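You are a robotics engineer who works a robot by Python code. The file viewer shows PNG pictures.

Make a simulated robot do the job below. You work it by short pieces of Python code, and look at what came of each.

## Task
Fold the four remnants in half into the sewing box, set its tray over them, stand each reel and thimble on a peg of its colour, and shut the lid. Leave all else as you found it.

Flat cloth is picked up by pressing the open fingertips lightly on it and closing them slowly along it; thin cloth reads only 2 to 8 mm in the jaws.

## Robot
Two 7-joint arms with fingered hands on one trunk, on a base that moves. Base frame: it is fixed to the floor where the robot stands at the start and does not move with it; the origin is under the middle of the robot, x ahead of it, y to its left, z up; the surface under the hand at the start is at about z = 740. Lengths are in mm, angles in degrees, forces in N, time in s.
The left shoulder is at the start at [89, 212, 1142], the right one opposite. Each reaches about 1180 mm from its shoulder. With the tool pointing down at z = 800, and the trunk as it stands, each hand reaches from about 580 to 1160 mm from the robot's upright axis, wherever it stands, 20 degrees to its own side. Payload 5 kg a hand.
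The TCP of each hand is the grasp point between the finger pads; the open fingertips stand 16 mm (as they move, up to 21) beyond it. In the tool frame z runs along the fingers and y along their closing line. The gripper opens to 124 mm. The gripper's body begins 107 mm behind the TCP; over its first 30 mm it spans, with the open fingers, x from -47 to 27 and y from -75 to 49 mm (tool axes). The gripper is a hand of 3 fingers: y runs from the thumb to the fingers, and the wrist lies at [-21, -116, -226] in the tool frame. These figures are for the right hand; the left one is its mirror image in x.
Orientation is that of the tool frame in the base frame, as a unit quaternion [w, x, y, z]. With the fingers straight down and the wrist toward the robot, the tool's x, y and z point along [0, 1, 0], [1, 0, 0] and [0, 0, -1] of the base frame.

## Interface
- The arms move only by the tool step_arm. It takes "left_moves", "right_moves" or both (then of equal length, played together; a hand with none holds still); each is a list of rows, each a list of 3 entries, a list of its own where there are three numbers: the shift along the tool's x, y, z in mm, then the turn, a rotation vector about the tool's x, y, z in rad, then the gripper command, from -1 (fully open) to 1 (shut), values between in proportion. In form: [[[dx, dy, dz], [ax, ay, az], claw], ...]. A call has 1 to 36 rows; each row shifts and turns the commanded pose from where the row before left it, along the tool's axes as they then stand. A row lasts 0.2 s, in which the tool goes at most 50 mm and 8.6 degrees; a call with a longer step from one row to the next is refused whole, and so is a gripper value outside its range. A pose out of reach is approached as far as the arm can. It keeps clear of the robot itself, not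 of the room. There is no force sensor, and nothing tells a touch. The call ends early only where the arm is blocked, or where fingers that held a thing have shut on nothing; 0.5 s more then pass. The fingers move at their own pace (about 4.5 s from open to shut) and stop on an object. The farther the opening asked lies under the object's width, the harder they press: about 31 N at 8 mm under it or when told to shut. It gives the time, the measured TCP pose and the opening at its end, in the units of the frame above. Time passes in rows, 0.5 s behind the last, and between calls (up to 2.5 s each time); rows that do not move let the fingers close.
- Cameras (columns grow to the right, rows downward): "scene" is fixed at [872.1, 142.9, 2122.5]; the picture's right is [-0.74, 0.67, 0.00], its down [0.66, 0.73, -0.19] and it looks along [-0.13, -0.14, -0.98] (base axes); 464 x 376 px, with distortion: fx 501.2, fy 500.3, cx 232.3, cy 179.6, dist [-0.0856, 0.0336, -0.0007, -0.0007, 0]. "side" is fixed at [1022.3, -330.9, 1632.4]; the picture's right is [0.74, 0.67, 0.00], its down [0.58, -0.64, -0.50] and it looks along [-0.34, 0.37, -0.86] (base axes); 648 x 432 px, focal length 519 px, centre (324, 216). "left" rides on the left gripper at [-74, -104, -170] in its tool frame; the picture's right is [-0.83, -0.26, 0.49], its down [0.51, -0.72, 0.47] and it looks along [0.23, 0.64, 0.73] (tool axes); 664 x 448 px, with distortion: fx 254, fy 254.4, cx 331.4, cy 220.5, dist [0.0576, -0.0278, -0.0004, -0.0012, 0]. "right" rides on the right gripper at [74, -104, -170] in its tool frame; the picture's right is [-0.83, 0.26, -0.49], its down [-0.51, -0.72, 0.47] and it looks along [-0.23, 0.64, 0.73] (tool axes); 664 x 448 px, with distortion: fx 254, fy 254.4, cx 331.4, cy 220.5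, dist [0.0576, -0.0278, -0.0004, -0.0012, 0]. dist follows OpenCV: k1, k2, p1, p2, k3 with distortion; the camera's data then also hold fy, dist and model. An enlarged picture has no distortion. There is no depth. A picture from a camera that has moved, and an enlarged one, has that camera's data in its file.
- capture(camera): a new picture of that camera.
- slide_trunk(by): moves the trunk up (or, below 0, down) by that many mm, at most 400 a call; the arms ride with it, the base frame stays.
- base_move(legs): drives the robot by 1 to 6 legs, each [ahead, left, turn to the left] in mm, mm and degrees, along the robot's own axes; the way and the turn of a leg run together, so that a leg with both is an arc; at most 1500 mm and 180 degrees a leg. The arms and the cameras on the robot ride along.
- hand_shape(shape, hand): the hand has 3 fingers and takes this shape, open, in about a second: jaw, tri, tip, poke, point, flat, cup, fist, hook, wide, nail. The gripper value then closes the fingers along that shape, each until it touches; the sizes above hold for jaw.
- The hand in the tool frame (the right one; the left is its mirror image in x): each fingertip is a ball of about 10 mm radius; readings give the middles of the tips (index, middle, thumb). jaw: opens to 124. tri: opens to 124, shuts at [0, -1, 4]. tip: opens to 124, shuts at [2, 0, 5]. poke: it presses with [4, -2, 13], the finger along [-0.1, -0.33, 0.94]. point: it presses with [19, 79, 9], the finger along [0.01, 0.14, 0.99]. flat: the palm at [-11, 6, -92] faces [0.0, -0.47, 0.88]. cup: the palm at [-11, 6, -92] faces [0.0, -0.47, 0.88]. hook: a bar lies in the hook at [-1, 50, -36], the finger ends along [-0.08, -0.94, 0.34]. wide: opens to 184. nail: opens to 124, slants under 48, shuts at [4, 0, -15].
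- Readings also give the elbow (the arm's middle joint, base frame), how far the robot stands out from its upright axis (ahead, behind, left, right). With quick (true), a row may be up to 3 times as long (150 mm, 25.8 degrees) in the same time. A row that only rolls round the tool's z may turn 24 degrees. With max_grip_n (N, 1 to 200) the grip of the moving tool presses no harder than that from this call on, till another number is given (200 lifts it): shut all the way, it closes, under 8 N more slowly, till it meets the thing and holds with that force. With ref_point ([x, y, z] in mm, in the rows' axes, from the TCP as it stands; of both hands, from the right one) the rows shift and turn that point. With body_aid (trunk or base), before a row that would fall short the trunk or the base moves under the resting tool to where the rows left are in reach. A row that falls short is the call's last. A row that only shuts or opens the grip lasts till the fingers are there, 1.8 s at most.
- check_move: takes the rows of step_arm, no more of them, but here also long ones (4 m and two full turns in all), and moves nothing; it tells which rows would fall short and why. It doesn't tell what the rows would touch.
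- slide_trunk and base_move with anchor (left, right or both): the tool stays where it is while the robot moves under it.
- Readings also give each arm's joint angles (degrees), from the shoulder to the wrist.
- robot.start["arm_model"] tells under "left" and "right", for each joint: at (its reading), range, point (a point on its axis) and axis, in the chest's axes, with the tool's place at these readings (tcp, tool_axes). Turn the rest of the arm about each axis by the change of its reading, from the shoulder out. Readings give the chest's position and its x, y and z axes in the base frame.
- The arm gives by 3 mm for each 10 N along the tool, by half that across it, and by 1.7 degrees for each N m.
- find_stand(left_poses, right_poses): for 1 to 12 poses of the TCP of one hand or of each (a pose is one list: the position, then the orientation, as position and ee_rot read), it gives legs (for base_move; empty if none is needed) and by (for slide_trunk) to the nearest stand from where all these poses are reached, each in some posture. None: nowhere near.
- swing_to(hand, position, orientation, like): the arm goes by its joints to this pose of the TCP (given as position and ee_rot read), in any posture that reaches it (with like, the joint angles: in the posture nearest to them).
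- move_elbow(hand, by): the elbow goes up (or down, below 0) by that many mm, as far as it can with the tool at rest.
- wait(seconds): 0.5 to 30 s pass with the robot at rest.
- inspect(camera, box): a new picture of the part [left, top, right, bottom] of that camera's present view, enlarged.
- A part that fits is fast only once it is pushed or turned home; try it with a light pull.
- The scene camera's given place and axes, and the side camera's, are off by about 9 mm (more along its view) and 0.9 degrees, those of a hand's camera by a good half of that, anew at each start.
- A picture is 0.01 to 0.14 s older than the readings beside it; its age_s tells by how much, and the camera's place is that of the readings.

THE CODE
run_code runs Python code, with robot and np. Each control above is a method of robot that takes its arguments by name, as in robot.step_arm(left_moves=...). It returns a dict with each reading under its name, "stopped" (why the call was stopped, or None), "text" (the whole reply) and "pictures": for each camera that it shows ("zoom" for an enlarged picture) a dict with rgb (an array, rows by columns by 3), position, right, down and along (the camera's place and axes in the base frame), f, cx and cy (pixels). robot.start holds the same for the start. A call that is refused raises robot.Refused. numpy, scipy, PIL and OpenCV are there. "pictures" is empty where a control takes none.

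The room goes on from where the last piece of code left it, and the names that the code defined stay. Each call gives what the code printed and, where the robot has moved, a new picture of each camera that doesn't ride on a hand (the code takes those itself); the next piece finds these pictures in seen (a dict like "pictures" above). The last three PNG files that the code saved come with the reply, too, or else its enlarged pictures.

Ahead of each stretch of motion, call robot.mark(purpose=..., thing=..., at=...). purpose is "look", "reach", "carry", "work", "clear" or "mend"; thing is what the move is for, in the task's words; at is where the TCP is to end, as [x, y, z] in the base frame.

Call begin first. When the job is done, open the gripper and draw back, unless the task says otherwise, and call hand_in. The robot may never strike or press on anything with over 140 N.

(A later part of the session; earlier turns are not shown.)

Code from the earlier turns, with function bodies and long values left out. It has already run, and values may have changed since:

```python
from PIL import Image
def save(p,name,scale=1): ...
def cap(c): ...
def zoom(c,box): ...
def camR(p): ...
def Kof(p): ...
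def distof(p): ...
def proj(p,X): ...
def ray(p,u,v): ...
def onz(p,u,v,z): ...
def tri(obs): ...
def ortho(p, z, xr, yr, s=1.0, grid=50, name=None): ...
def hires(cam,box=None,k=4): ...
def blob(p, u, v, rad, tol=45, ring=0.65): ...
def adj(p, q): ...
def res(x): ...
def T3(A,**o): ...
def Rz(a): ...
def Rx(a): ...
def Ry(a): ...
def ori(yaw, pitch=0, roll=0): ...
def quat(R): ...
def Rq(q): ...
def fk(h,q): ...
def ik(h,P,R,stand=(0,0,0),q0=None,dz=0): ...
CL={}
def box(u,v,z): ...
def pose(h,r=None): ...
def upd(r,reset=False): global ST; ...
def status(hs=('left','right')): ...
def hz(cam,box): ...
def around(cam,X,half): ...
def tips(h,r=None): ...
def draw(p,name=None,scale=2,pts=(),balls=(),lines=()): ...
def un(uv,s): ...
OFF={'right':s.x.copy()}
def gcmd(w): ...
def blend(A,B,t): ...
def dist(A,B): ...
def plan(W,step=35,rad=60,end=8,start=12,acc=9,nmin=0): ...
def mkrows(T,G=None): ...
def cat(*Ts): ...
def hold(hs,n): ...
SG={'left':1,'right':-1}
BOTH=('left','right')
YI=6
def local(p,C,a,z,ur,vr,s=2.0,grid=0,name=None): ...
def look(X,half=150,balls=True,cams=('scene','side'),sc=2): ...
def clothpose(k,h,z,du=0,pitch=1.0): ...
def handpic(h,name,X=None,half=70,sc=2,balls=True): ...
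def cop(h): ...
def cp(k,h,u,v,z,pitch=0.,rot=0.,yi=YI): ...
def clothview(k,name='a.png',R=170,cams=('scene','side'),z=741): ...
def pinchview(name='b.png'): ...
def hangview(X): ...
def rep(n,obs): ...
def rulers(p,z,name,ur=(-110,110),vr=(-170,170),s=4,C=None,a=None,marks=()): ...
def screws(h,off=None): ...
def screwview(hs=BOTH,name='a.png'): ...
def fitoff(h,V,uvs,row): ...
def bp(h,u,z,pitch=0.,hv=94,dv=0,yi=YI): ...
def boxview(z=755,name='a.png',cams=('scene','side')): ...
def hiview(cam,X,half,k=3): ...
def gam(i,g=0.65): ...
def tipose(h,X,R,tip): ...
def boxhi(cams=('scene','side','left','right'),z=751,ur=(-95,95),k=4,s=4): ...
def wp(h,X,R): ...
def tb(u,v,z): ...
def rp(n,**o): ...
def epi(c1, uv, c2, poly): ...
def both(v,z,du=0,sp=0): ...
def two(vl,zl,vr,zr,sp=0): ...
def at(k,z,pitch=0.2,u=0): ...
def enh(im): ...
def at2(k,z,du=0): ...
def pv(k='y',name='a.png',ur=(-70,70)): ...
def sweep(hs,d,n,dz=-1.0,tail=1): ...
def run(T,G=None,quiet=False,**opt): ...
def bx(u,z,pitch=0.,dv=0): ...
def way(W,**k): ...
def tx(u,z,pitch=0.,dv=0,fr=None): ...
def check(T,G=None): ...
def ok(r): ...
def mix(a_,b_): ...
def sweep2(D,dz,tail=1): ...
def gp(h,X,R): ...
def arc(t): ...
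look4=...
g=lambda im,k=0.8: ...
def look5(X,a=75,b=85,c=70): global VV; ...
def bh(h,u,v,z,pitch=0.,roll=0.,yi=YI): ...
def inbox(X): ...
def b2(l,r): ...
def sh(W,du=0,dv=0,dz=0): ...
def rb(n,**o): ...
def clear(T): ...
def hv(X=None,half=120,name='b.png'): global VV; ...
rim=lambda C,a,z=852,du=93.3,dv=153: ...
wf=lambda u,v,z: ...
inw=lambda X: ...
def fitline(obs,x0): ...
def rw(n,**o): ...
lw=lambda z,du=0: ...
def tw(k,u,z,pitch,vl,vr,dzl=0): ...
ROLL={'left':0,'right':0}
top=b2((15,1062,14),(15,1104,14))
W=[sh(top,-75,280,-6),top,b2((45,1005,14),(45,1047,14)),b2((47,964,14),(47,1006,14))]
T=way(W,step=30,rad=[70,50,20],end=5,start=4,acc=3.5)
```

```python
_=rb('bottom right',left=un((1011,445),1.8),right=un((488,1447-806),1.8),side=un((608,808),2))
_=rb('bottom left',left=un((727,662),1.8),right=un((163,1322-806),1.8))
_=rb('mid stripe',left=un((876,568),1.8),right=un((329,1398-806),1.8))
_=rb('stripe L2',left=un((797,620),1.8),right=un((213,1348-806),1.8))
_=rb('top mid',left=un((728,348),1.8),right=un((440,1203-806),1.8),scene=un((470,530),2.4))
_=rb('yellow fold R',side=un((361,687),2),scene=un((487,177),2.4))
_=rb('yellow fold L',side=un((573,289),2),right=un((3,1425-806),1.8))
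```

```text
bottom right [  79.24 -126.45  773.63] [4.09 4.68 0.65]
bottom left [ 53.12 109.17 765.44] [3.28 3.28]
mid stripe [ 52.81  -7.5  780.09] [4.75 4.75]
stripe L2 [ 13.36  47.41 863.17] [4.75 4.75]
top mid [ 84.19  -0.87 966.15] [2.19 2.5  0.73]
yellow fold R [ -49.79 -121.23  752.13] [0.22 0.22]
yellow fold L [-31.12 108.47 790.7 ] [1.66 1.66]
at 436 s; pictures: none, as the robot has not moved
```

```python
W=[b2((38,948,13),(29,992,13)),b2((8,912,8),(-2,952,8)),b2((-42,856,0),(-52,890,0)),b2((-38,832,-1),(-50,870,0))]
T=way(W,step=16,rad=[8,20,10],end=4,start=4,acc=3.5); clear(T)
robot.mark(purpose='work',thing='white remnant',at=list(W[-1]['right'][0]))
if ok(check(T)):
    r=run(T,1)
    _=boxview(z=760); hv(box(-10,0,790),150)
```

```text
left front [99, 99, 99, 99, 99, 99, 99, 99, 99, 99, 40, 26, 19, 16, 13, 11] back [99, 99, 99, 99, 99, 99, 99, 99, 99, 99, 100, 100, 98, 91, 85, 82]
right front [99, 99, 99, 99, 99, 99, 99, 99, 99, 99, 99, 99, 99, 99, 99, 99] back [99, 99, 99, 99, 99, 99, 99, 99, 99, 99, 99, 99, 99, 99, 99, 99]
16 rows: every row is in reach

t 439.3 stopped None base [-53.1, -36.5, 11.4] chest [16.8, -18.7, 1153.9]
  left [852.1  41.3 834.5] meas-cmd [-0.08  0.4   0.15] rot [-0.4   0.1   0.03] gap 0.0 tips [[-9.4, 2.7, 4.6], [13.7, 6.0, 5.1], [0.8, -7.6, 2.7]] q [128.0, 12.0, -108.0, 77.0, 63.0, -61.0, 76.0]
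  right [ 893.9 -132.1  871.3] meas-cmd [ 1.    0.98 -0.3 ] rot [ 0.22  0.13 -0.01] gap 0.0 tips [[8.8, 6.0, 6.1], [-13.2, 1.5, 4.1], [2.7, -7.0, 4.2]] q [93.0, 43.0, -47.0, 86.0, 54.0, -72.0, 20.0]
at 440 s; pictures: scene, side, a.png, b.png
```

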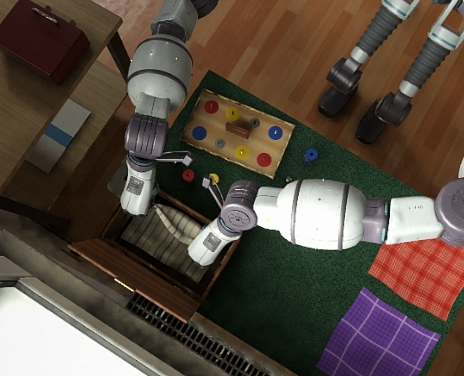

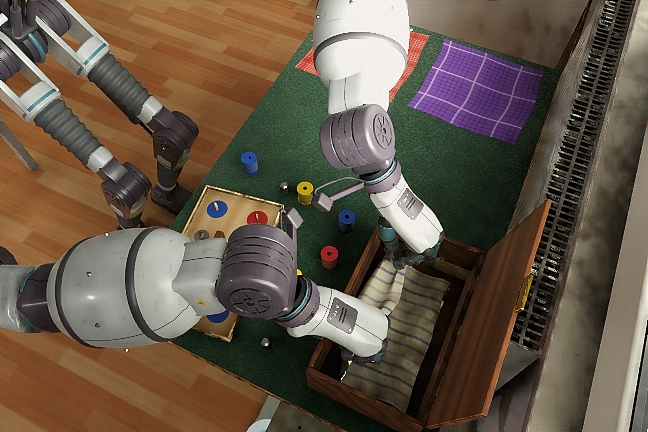

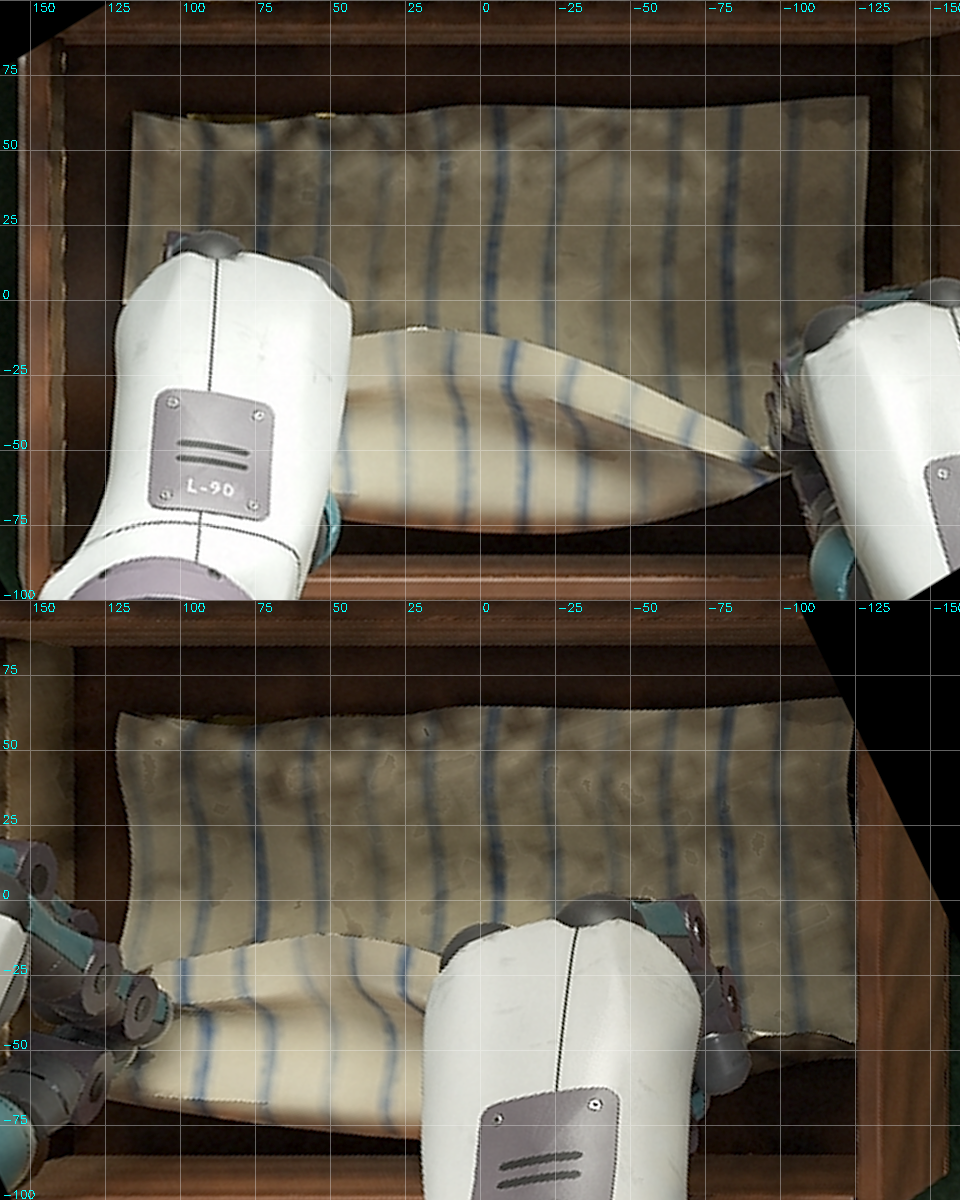

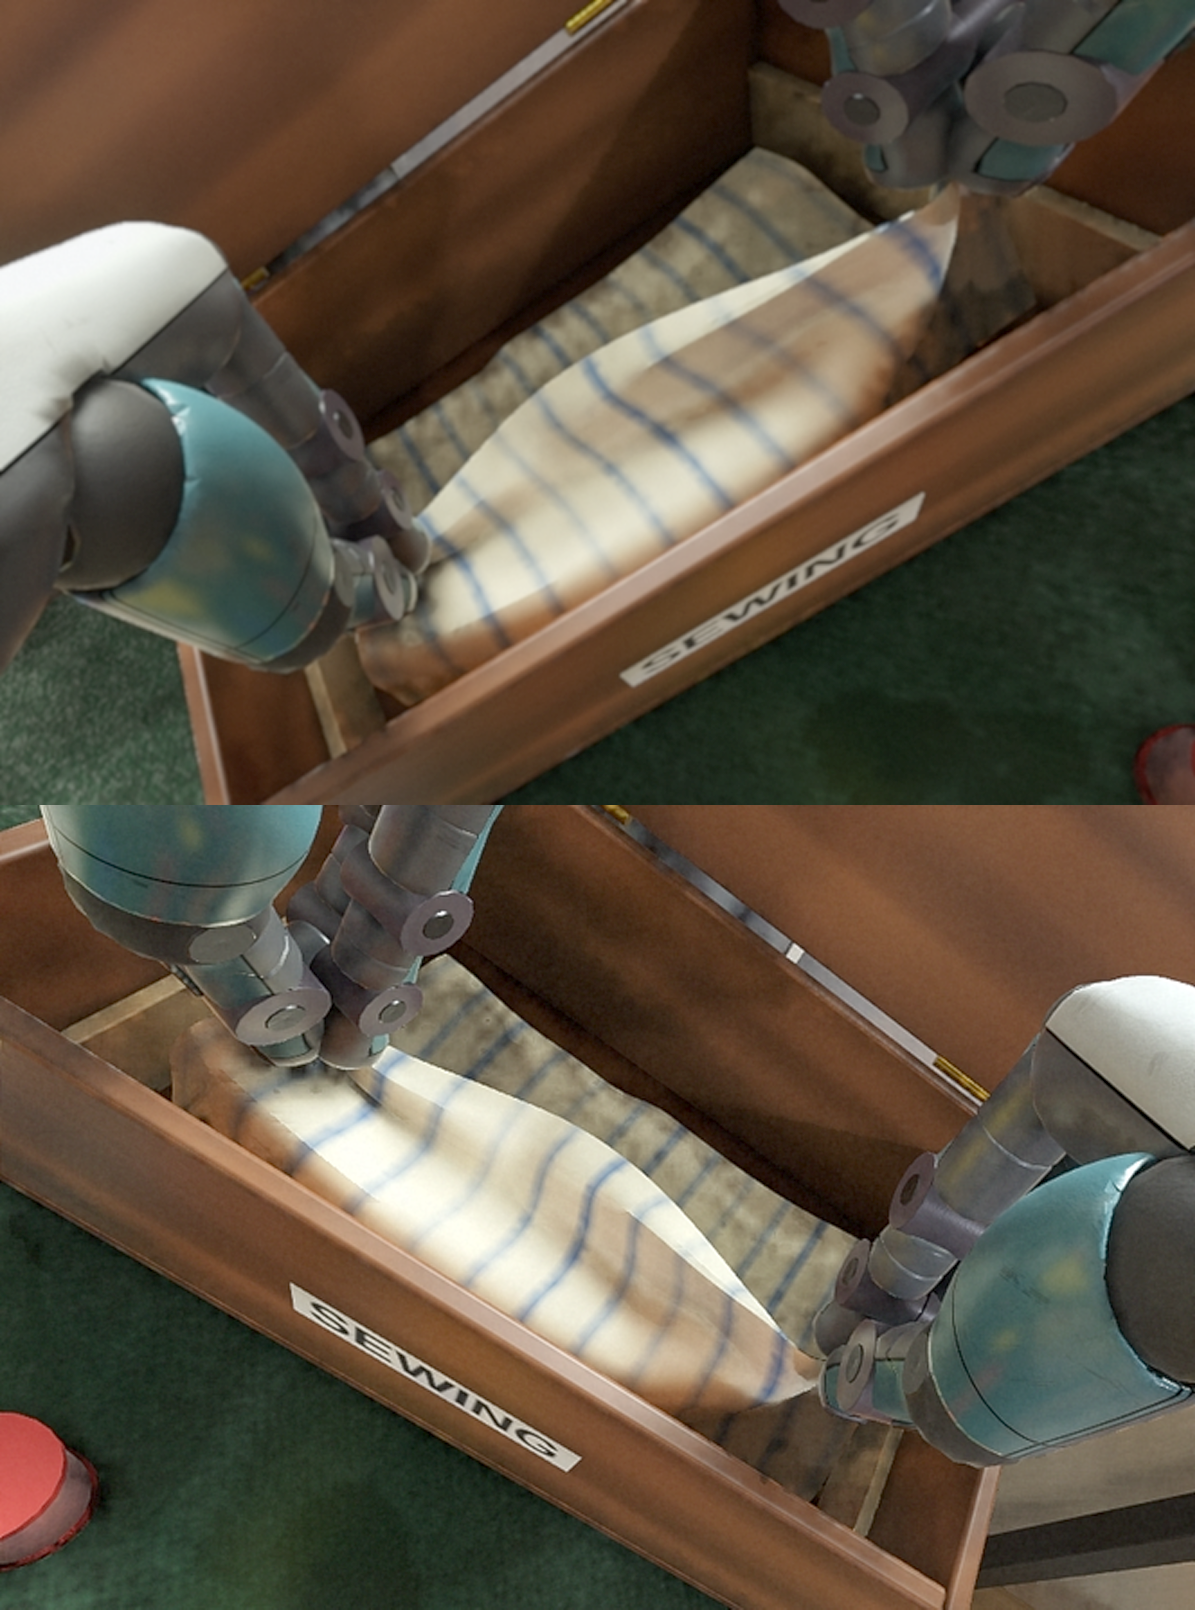

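```python
GO={'left':(-3,89),'right':(-2,-98)}
W=[b2((-16,822,2),(-10,853,5)),b2((5,803,6),(22,824,13)),b2((16,789,9),(36,798,21)),b2((17,783,9),(36,786,22))]
T=way(W,step=13,rad=[15,15,8],end=4,start=4,acc=3.5); clear(T)
r=run(T,1)
_=boxview(z=762); hv(box(15,0,775),130)
```

```text
left front [13, 14, 19, 24, 26, 30, 32, 33, 30, 30, 29, 30, 30, 30, 30] back [80, 77, 70, 65, 57, 50, 43, 37, 32, 28, 26, 24, 23, 22, 22]
right front [99, 31, 35, 44, 52, 51, 52, 53, 52, 45, 38, 36, 31, 25, 20] back [99, 109, 95, 82, 69, 59, 46, 36, 29, 25, 21, 19, 18, 18, 18]
t 443.1 stopped None base [-53.1, -36.5, 11.4] chest [16.6, -18.9, 1154.1]
  left [905.8  54.5 785.9] meas-cmd [ 0.44 -0.43  0.03] rot [ 0.04  0.13 -0.1 ] gap 0.0 tips [[-9.4, 2.7, 4.6], [13.7, 6.0, 5.1], [0.8, -7.6, 2.7]] q [124.0, 10.0, -111.0, 71.0, 48.0, -54.0, 83.0]
  right [ 976.2 -110.1  787.4] meas-cmd [ 0.25  0.98 -0.95] rot [ 0.06  0.06 -0.15] gap 0.0 tips [[8.8, 6.0, 6.1], [-13.2, 1.5, 4.1], [2.7, -7.0, 4.2]] q [82.0, 39.0, -45.0, 79.0, 39.0, -41.0, 20.0]
at 444 s; pictures: scene, side, a.png, b.png
```

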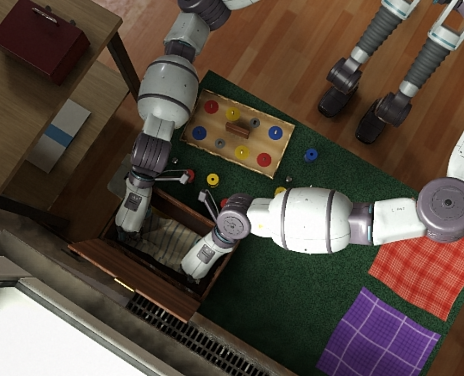

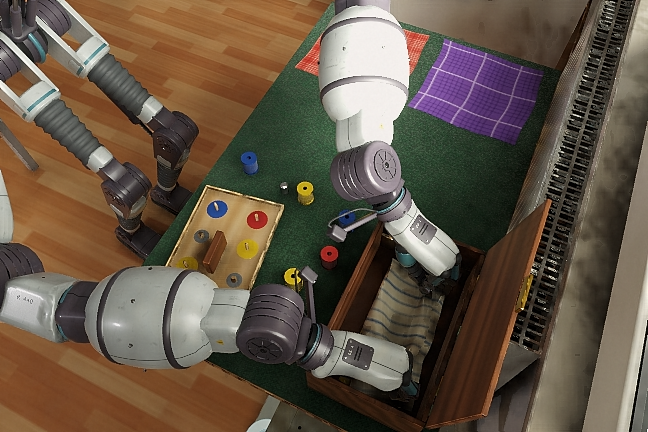

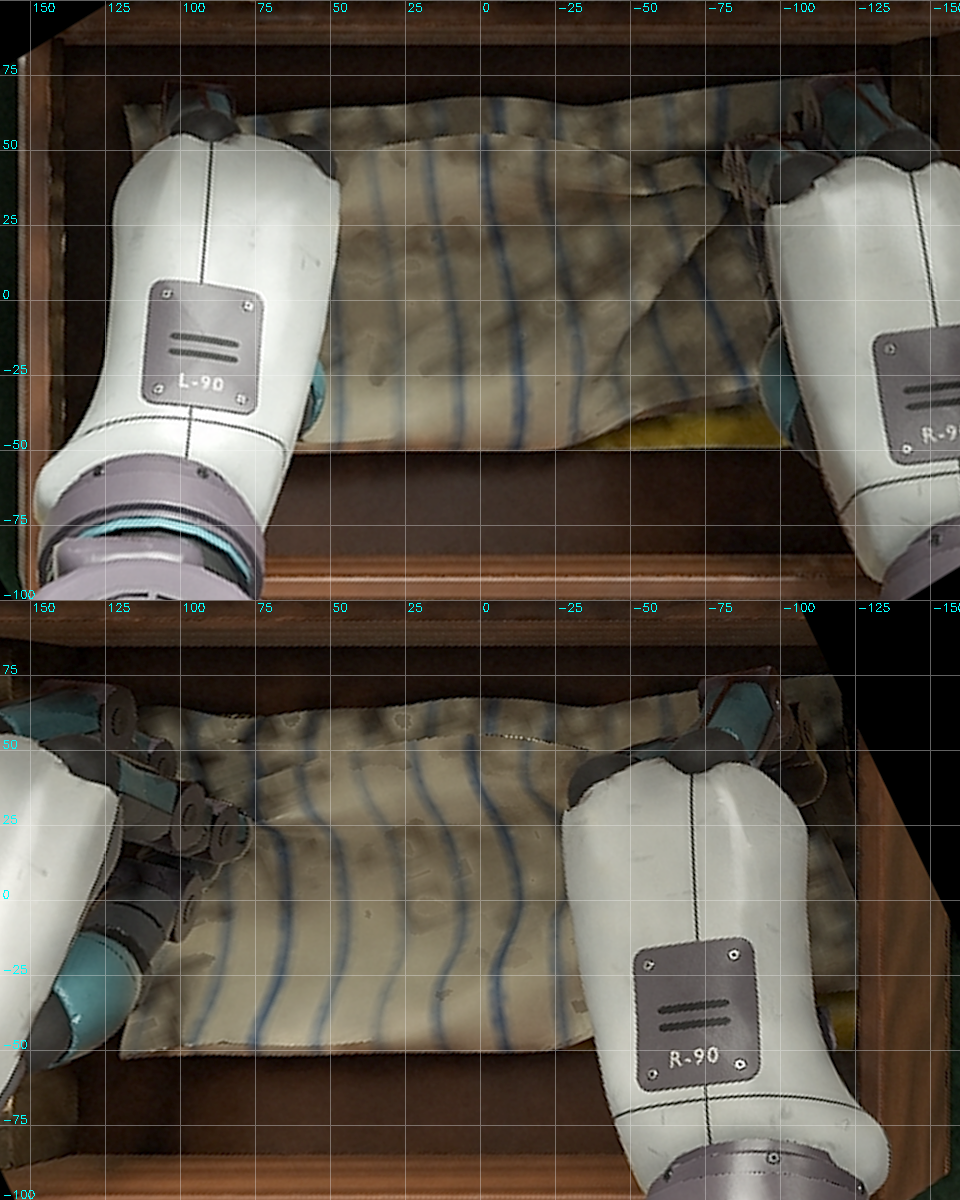

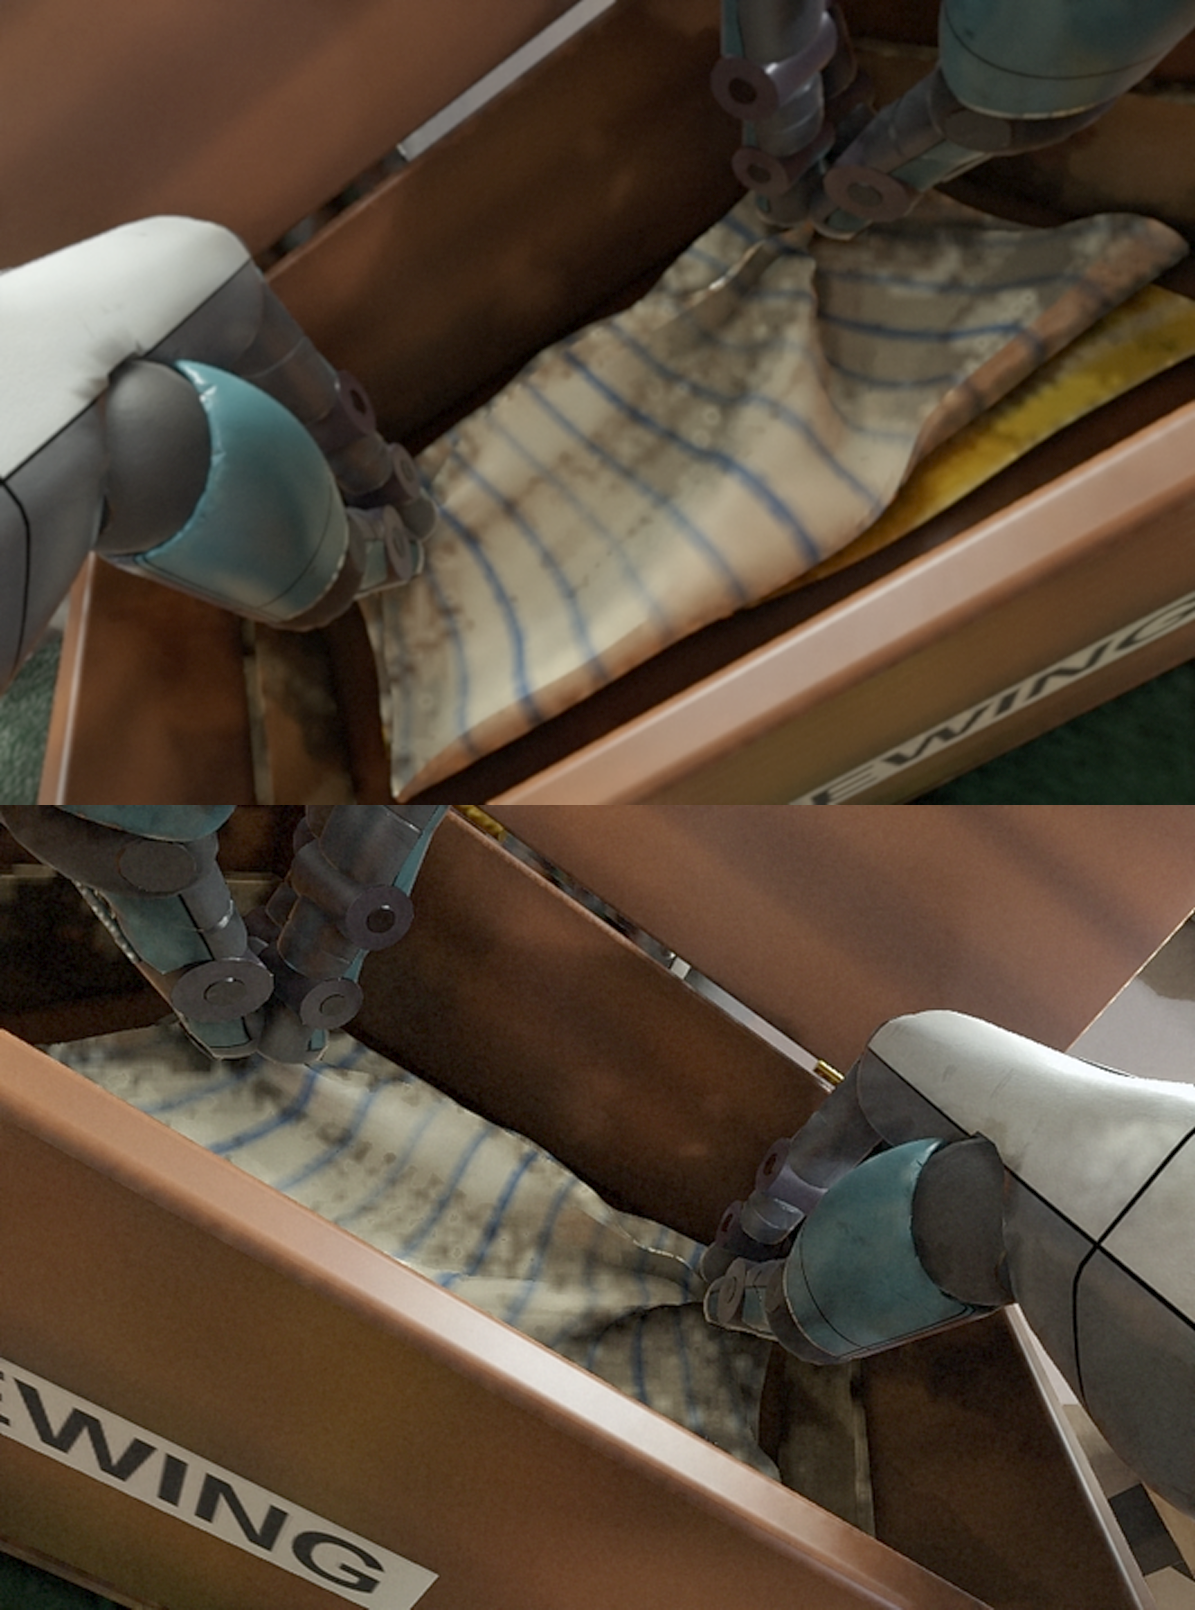

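```python
GO['right']=(-2,-108); ROLL['right']=-6
r=run(way([b2((18,783,10),(35,785,22))],step=6,end=3,start=4,acc=3),1)
robot.mark(purpose='clear',thing='white remnant',at=list(box(0,-100,900)))
r=run(hold(BOTH,2),{h:gcmd(16) for h in BOTH})
T=way([b2((17,812,10),(33,812,22))],step=12,end=10,start=4,acc=4)
r=run(T,{h:gcmd(16) for h in BOTH})
_=boxview(z=762); hv(box(15,0,775),130)
```

```text
t 448.4 stopped None base [-53.1, -36.5, 11.4] chest [16.5, -18.9, 1154.1]
  left [906.   54.7 786.2] meas-cmd [-0.31 -0.51  0.28] rot [-0.01  0.38 -0.01] gap 0.0 tips [[-9.4, 2.7, 4.6], [13.7, 6.0, 5.1], [0.8, -7.6, 2.7]] q [124.0, 10.0, -111.0, 71.0, 47.0, -54.0, 84.0]
  right [ 979.  -120.1  787.4] meas-cmd [1.11 0.84 0.05] rot [-0.07  0.2   0.09] gap 0.0 tips [[8.8, 6.0, 6.1], [-13.2, 1.5, 4.1], [2.7, -7.0, 4.2]] q [82.0, 39.0, -45.0, 80.0, 32.0, -44.0, 23.0]
t 449.8 stopped None base [-53.1, -36.5, 11.4] chest [16.6, -18.8, 1154.1]
  left [906.1  54.7 786.1] meas-cmd [-0.21 -0.51  0.18] rot [-0.01  0.38 -0.01] gap 15.1 tips [[-9.2, 17.8, 5.1], [15.9, 18.2, 5.1], [0.2, -19.3, 3.9]] q [124.0, 10.0, -111.0, 71.0, 47.0, -54.0, 84.0]
  right [ 979.1 -120.2  787.3] meas-cmd [ 1.21  0.74 -0.05] rot [-0.07  0.2   0.09] gap 17.4 tips [[8.0, 16.5, 4.6], [-16.1, 17.9, 4.8], [-0.2, -19.4, 3.0]] q [82.0, 39.0, -45.0, 80.0, 31.0, -44.0, 23.0]
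t 451.2 stopped None base [-53.1, -36.5, 11.4] chest [16.6, -18.7, 1153.7]
  left [905.1  55.  815.3] meas-cmd [-0.25  0.08  0.38] rot [-0.01  0.38 -0.01] gap 15.1 tips [[-9.2, 17.8, 5.1], [15.9, 18.2, 5.1], [0.2, -19.3, 3.9]] q [126.0, 11.0, -110.0, 72.0, 49.0, -56.0, 83.0]
  right [ 976.9 -120.4  813.9] meas-cmd [ 0.93  1.12 -0.45] rot [-0.07  0.2   0.09] gap 16.9 tips [[8.0, 16.5, 4.6], [-16.1, 17.9, 4.8], [-0.2, -19.4, 3.0]] q [84.0, 40.0, -44.0, 82.0, 32.0, -46.0, 22.0]
at 451 s; pictures: scene, side, a.png, b.png
```

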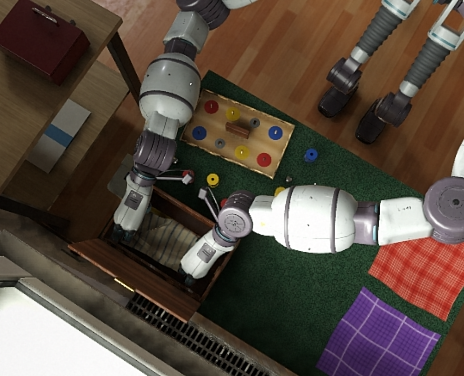

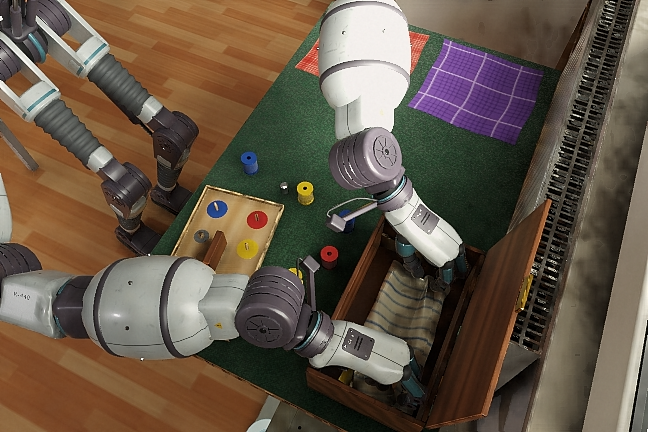

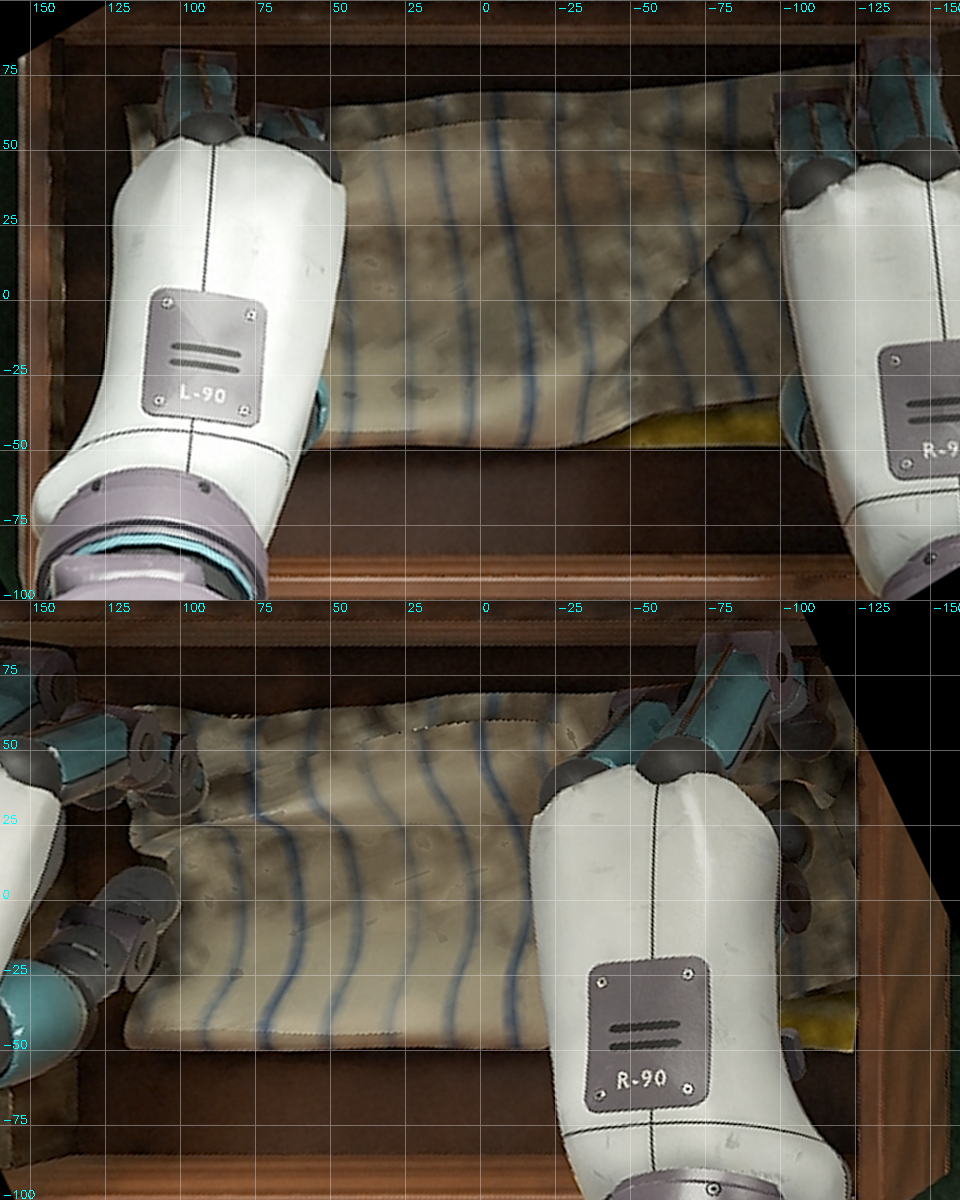

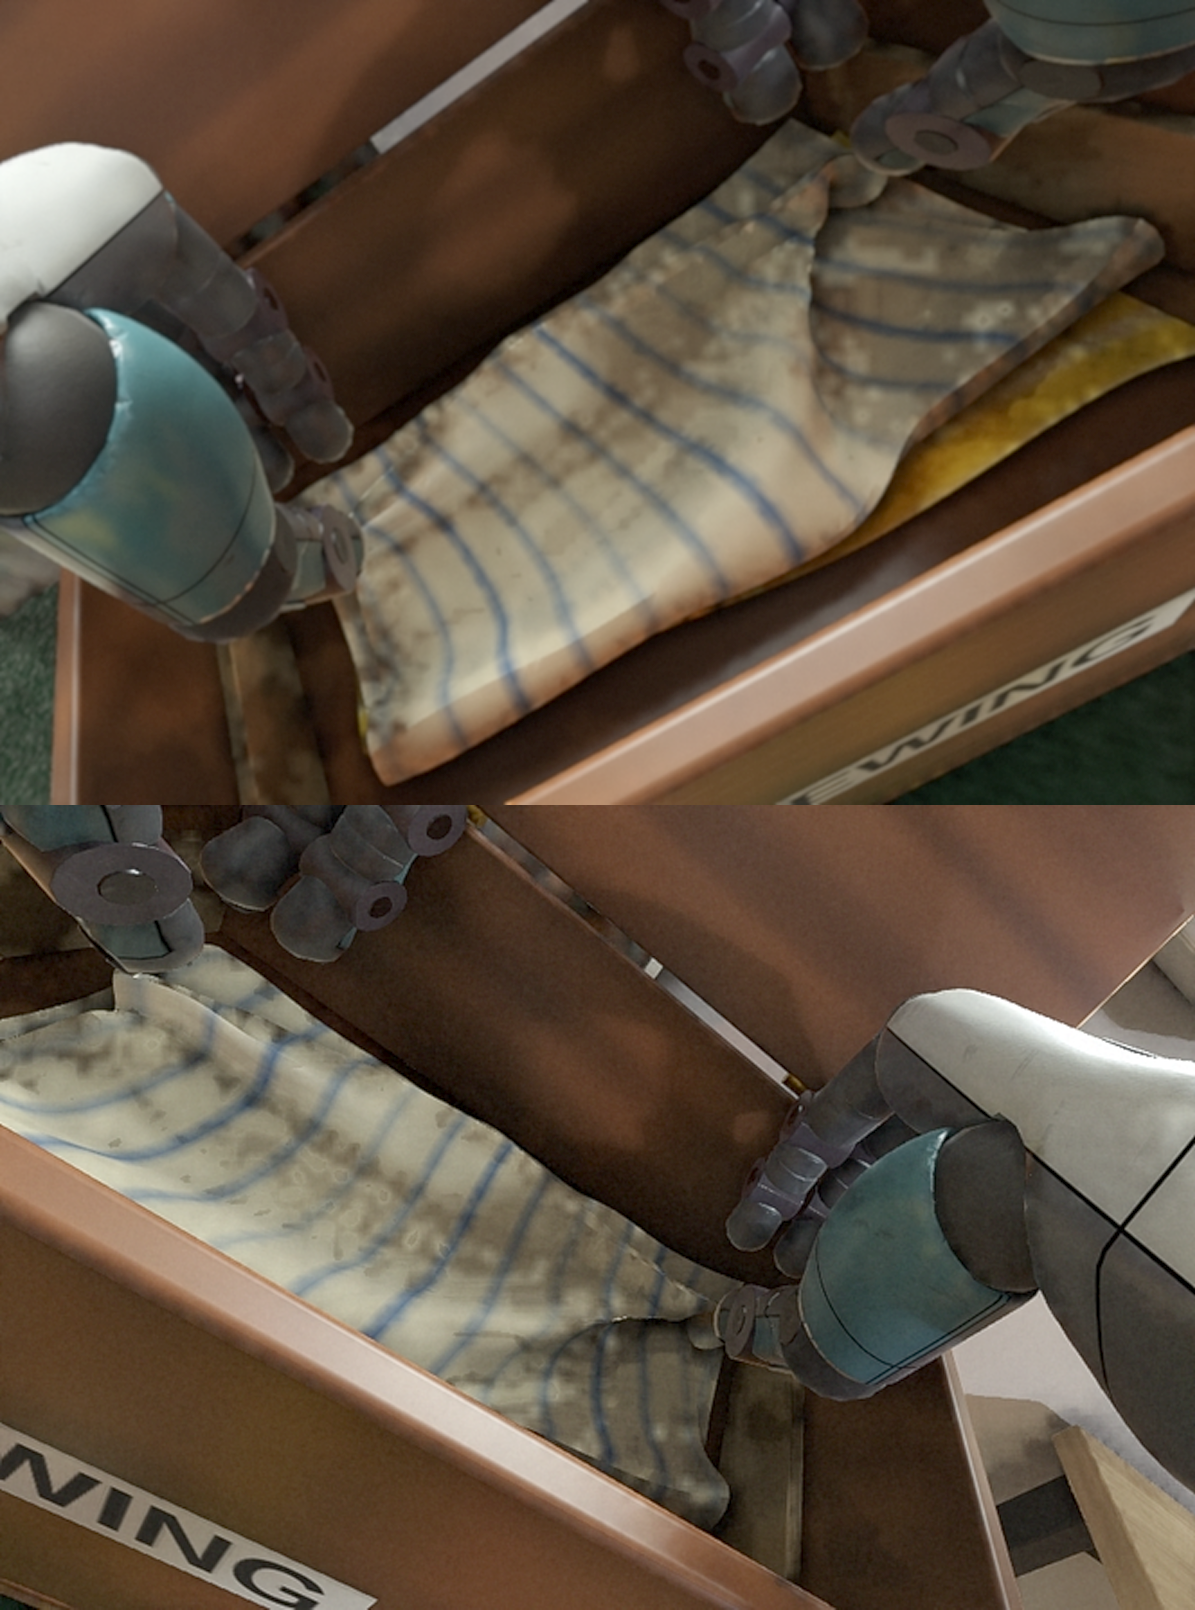

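```python
VV={'left':around('left',box(40,-105,765),60),'right':around('right',box(40,100,765),60),'side':around('side',box(20,0,765),150),'scene':around('scene',box(20,0,765),150)}
Image.fromarray(np.vstack([gam(draw(VV[h],None,1.8)) for h in BOTH])).save('a.png'); Image.fromarray(gam(draw(VV['side'],None,2))).save('c.png')
```

```text
at 451 s; pictures: a.png, c.png
```

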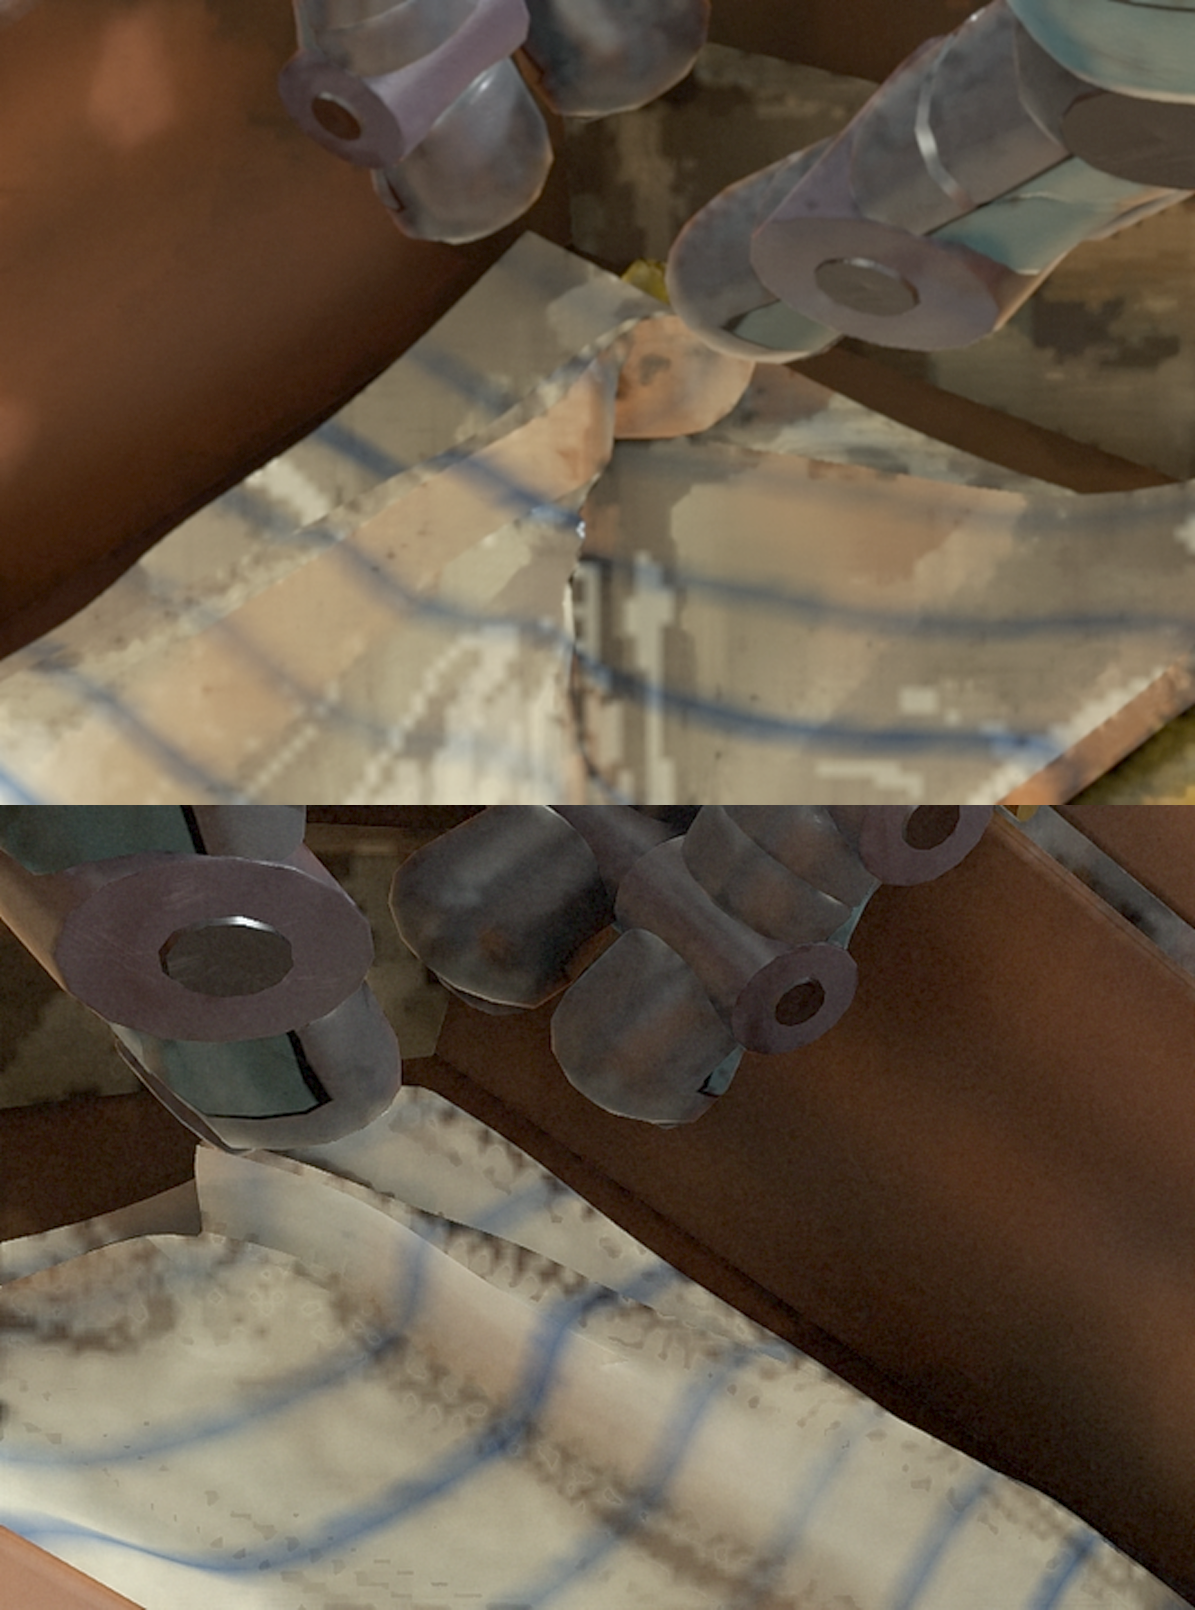

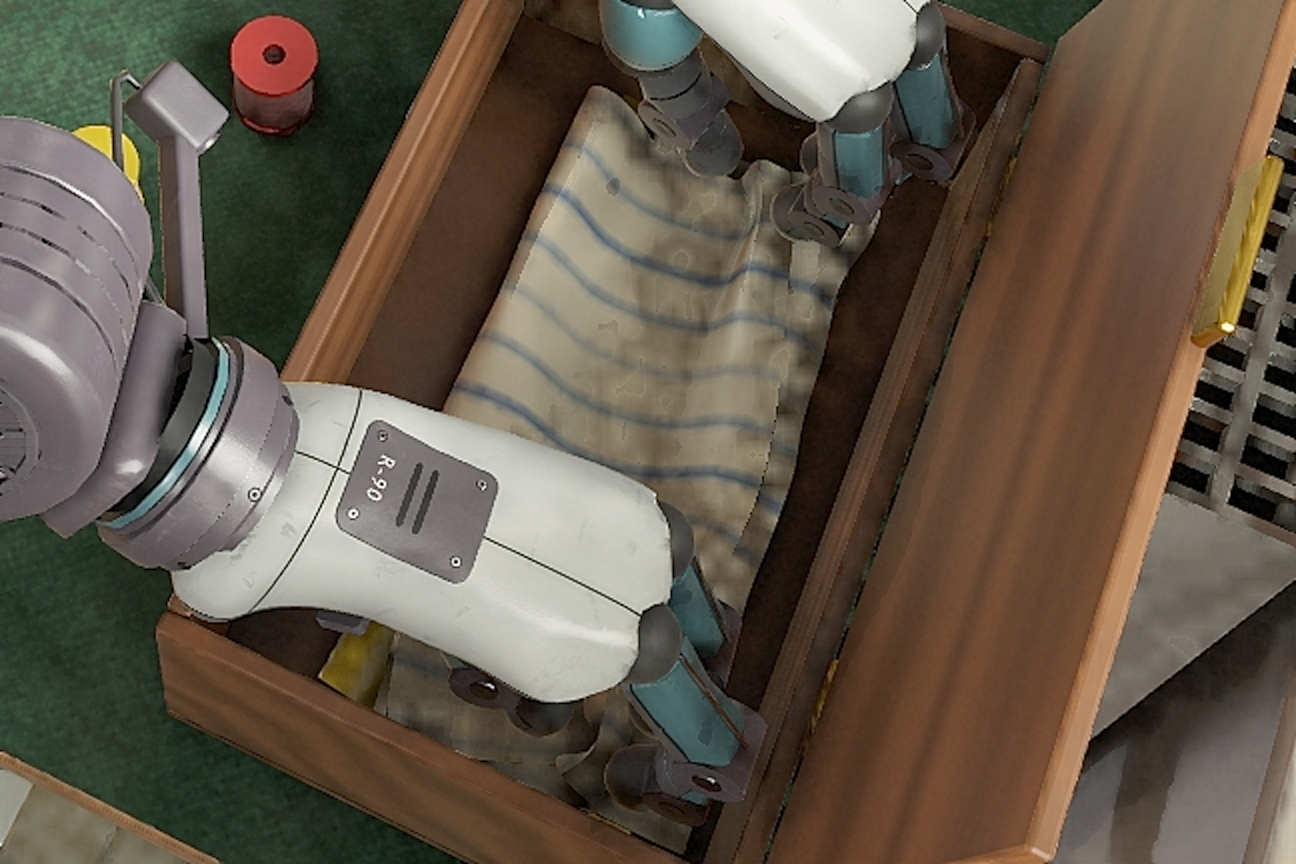

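```python
GO={'left':(0,97),'right':(0,-109)}
robot.mark(purpose='mend',thing='white remnant',at=list(box(48,-109,784)))
W=[b2((0,810,6),(8,810,12)),b2((-4,784,4),(6,785,11)),b2((16,783,9),(28,783,18)),b2((34,783,15),(49,784,24)),b2((30,812,14),(42,812,22))]
T=way(W,step=8,rad=[10,6,10,4],end=6,start=5,acc=3); clear(T)
r=run(T,1)
_=boxview(z=762); hv(box(15,0,775),130)
```

```text
left front [43, 41, 39, 36, 36, 34, 31, 25, 20, 15, 15, 17, 20, 22, 25, 26, 28, 30, 32, 34, 37, 39, 43, 47] back [29, 31, 34, 36, 38, 41, 42, 42, 40, 41, 39, 36, 33, 30, 27, 25, 22, 19, 16, 15, 16, 19, 21, 22]
right front [35, 34, 32, 32, 29, 29, 28, 21, 17, 14, 13, 15, 16, 17, 17, 18, 17, 18, 19, 24, 33, 38, 40, 43] back [25, 27, 29, 32, 35, 38, 39, 41, 39, 38, 37, 34, 31, 28, 25, 22, 19, 16, 12, 10, 12, 14, 15, 16]
t 456.5 stopped None base [-53.1, -36.5, 11.4] chest [16.3, -18.9, 1153.2]
  left [912.9  65.1 814.4] meas-cmd [ 0.33 -0.69  0.  ] rot [-0.17  0.12 -0.24] gap 0.0 tips [[-10.7, 5.8, 5.5], [16.6, 5.5, 3.8], [0.7, -4.3, 1.9]] q [125.0, 12.0, -111.0, 74.0, 43.0, -55.0, 87.0]
  right [ 983.4 -119.7  813.7] meas-cmd [0.23 0.88 0.1 ] rot [0.06 0.39 0.12] gap 0.0 tips [[9.7, 6.4, 5.0], [-17.1, 3.4, 3.8], [-0.9, -6.3, 2.5]] q [84.0, 39.0, -45.0, 80.0, 33.0, -46.0, 22.0]
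at 456 s; pictures: scene, side, a.png, b.png
```

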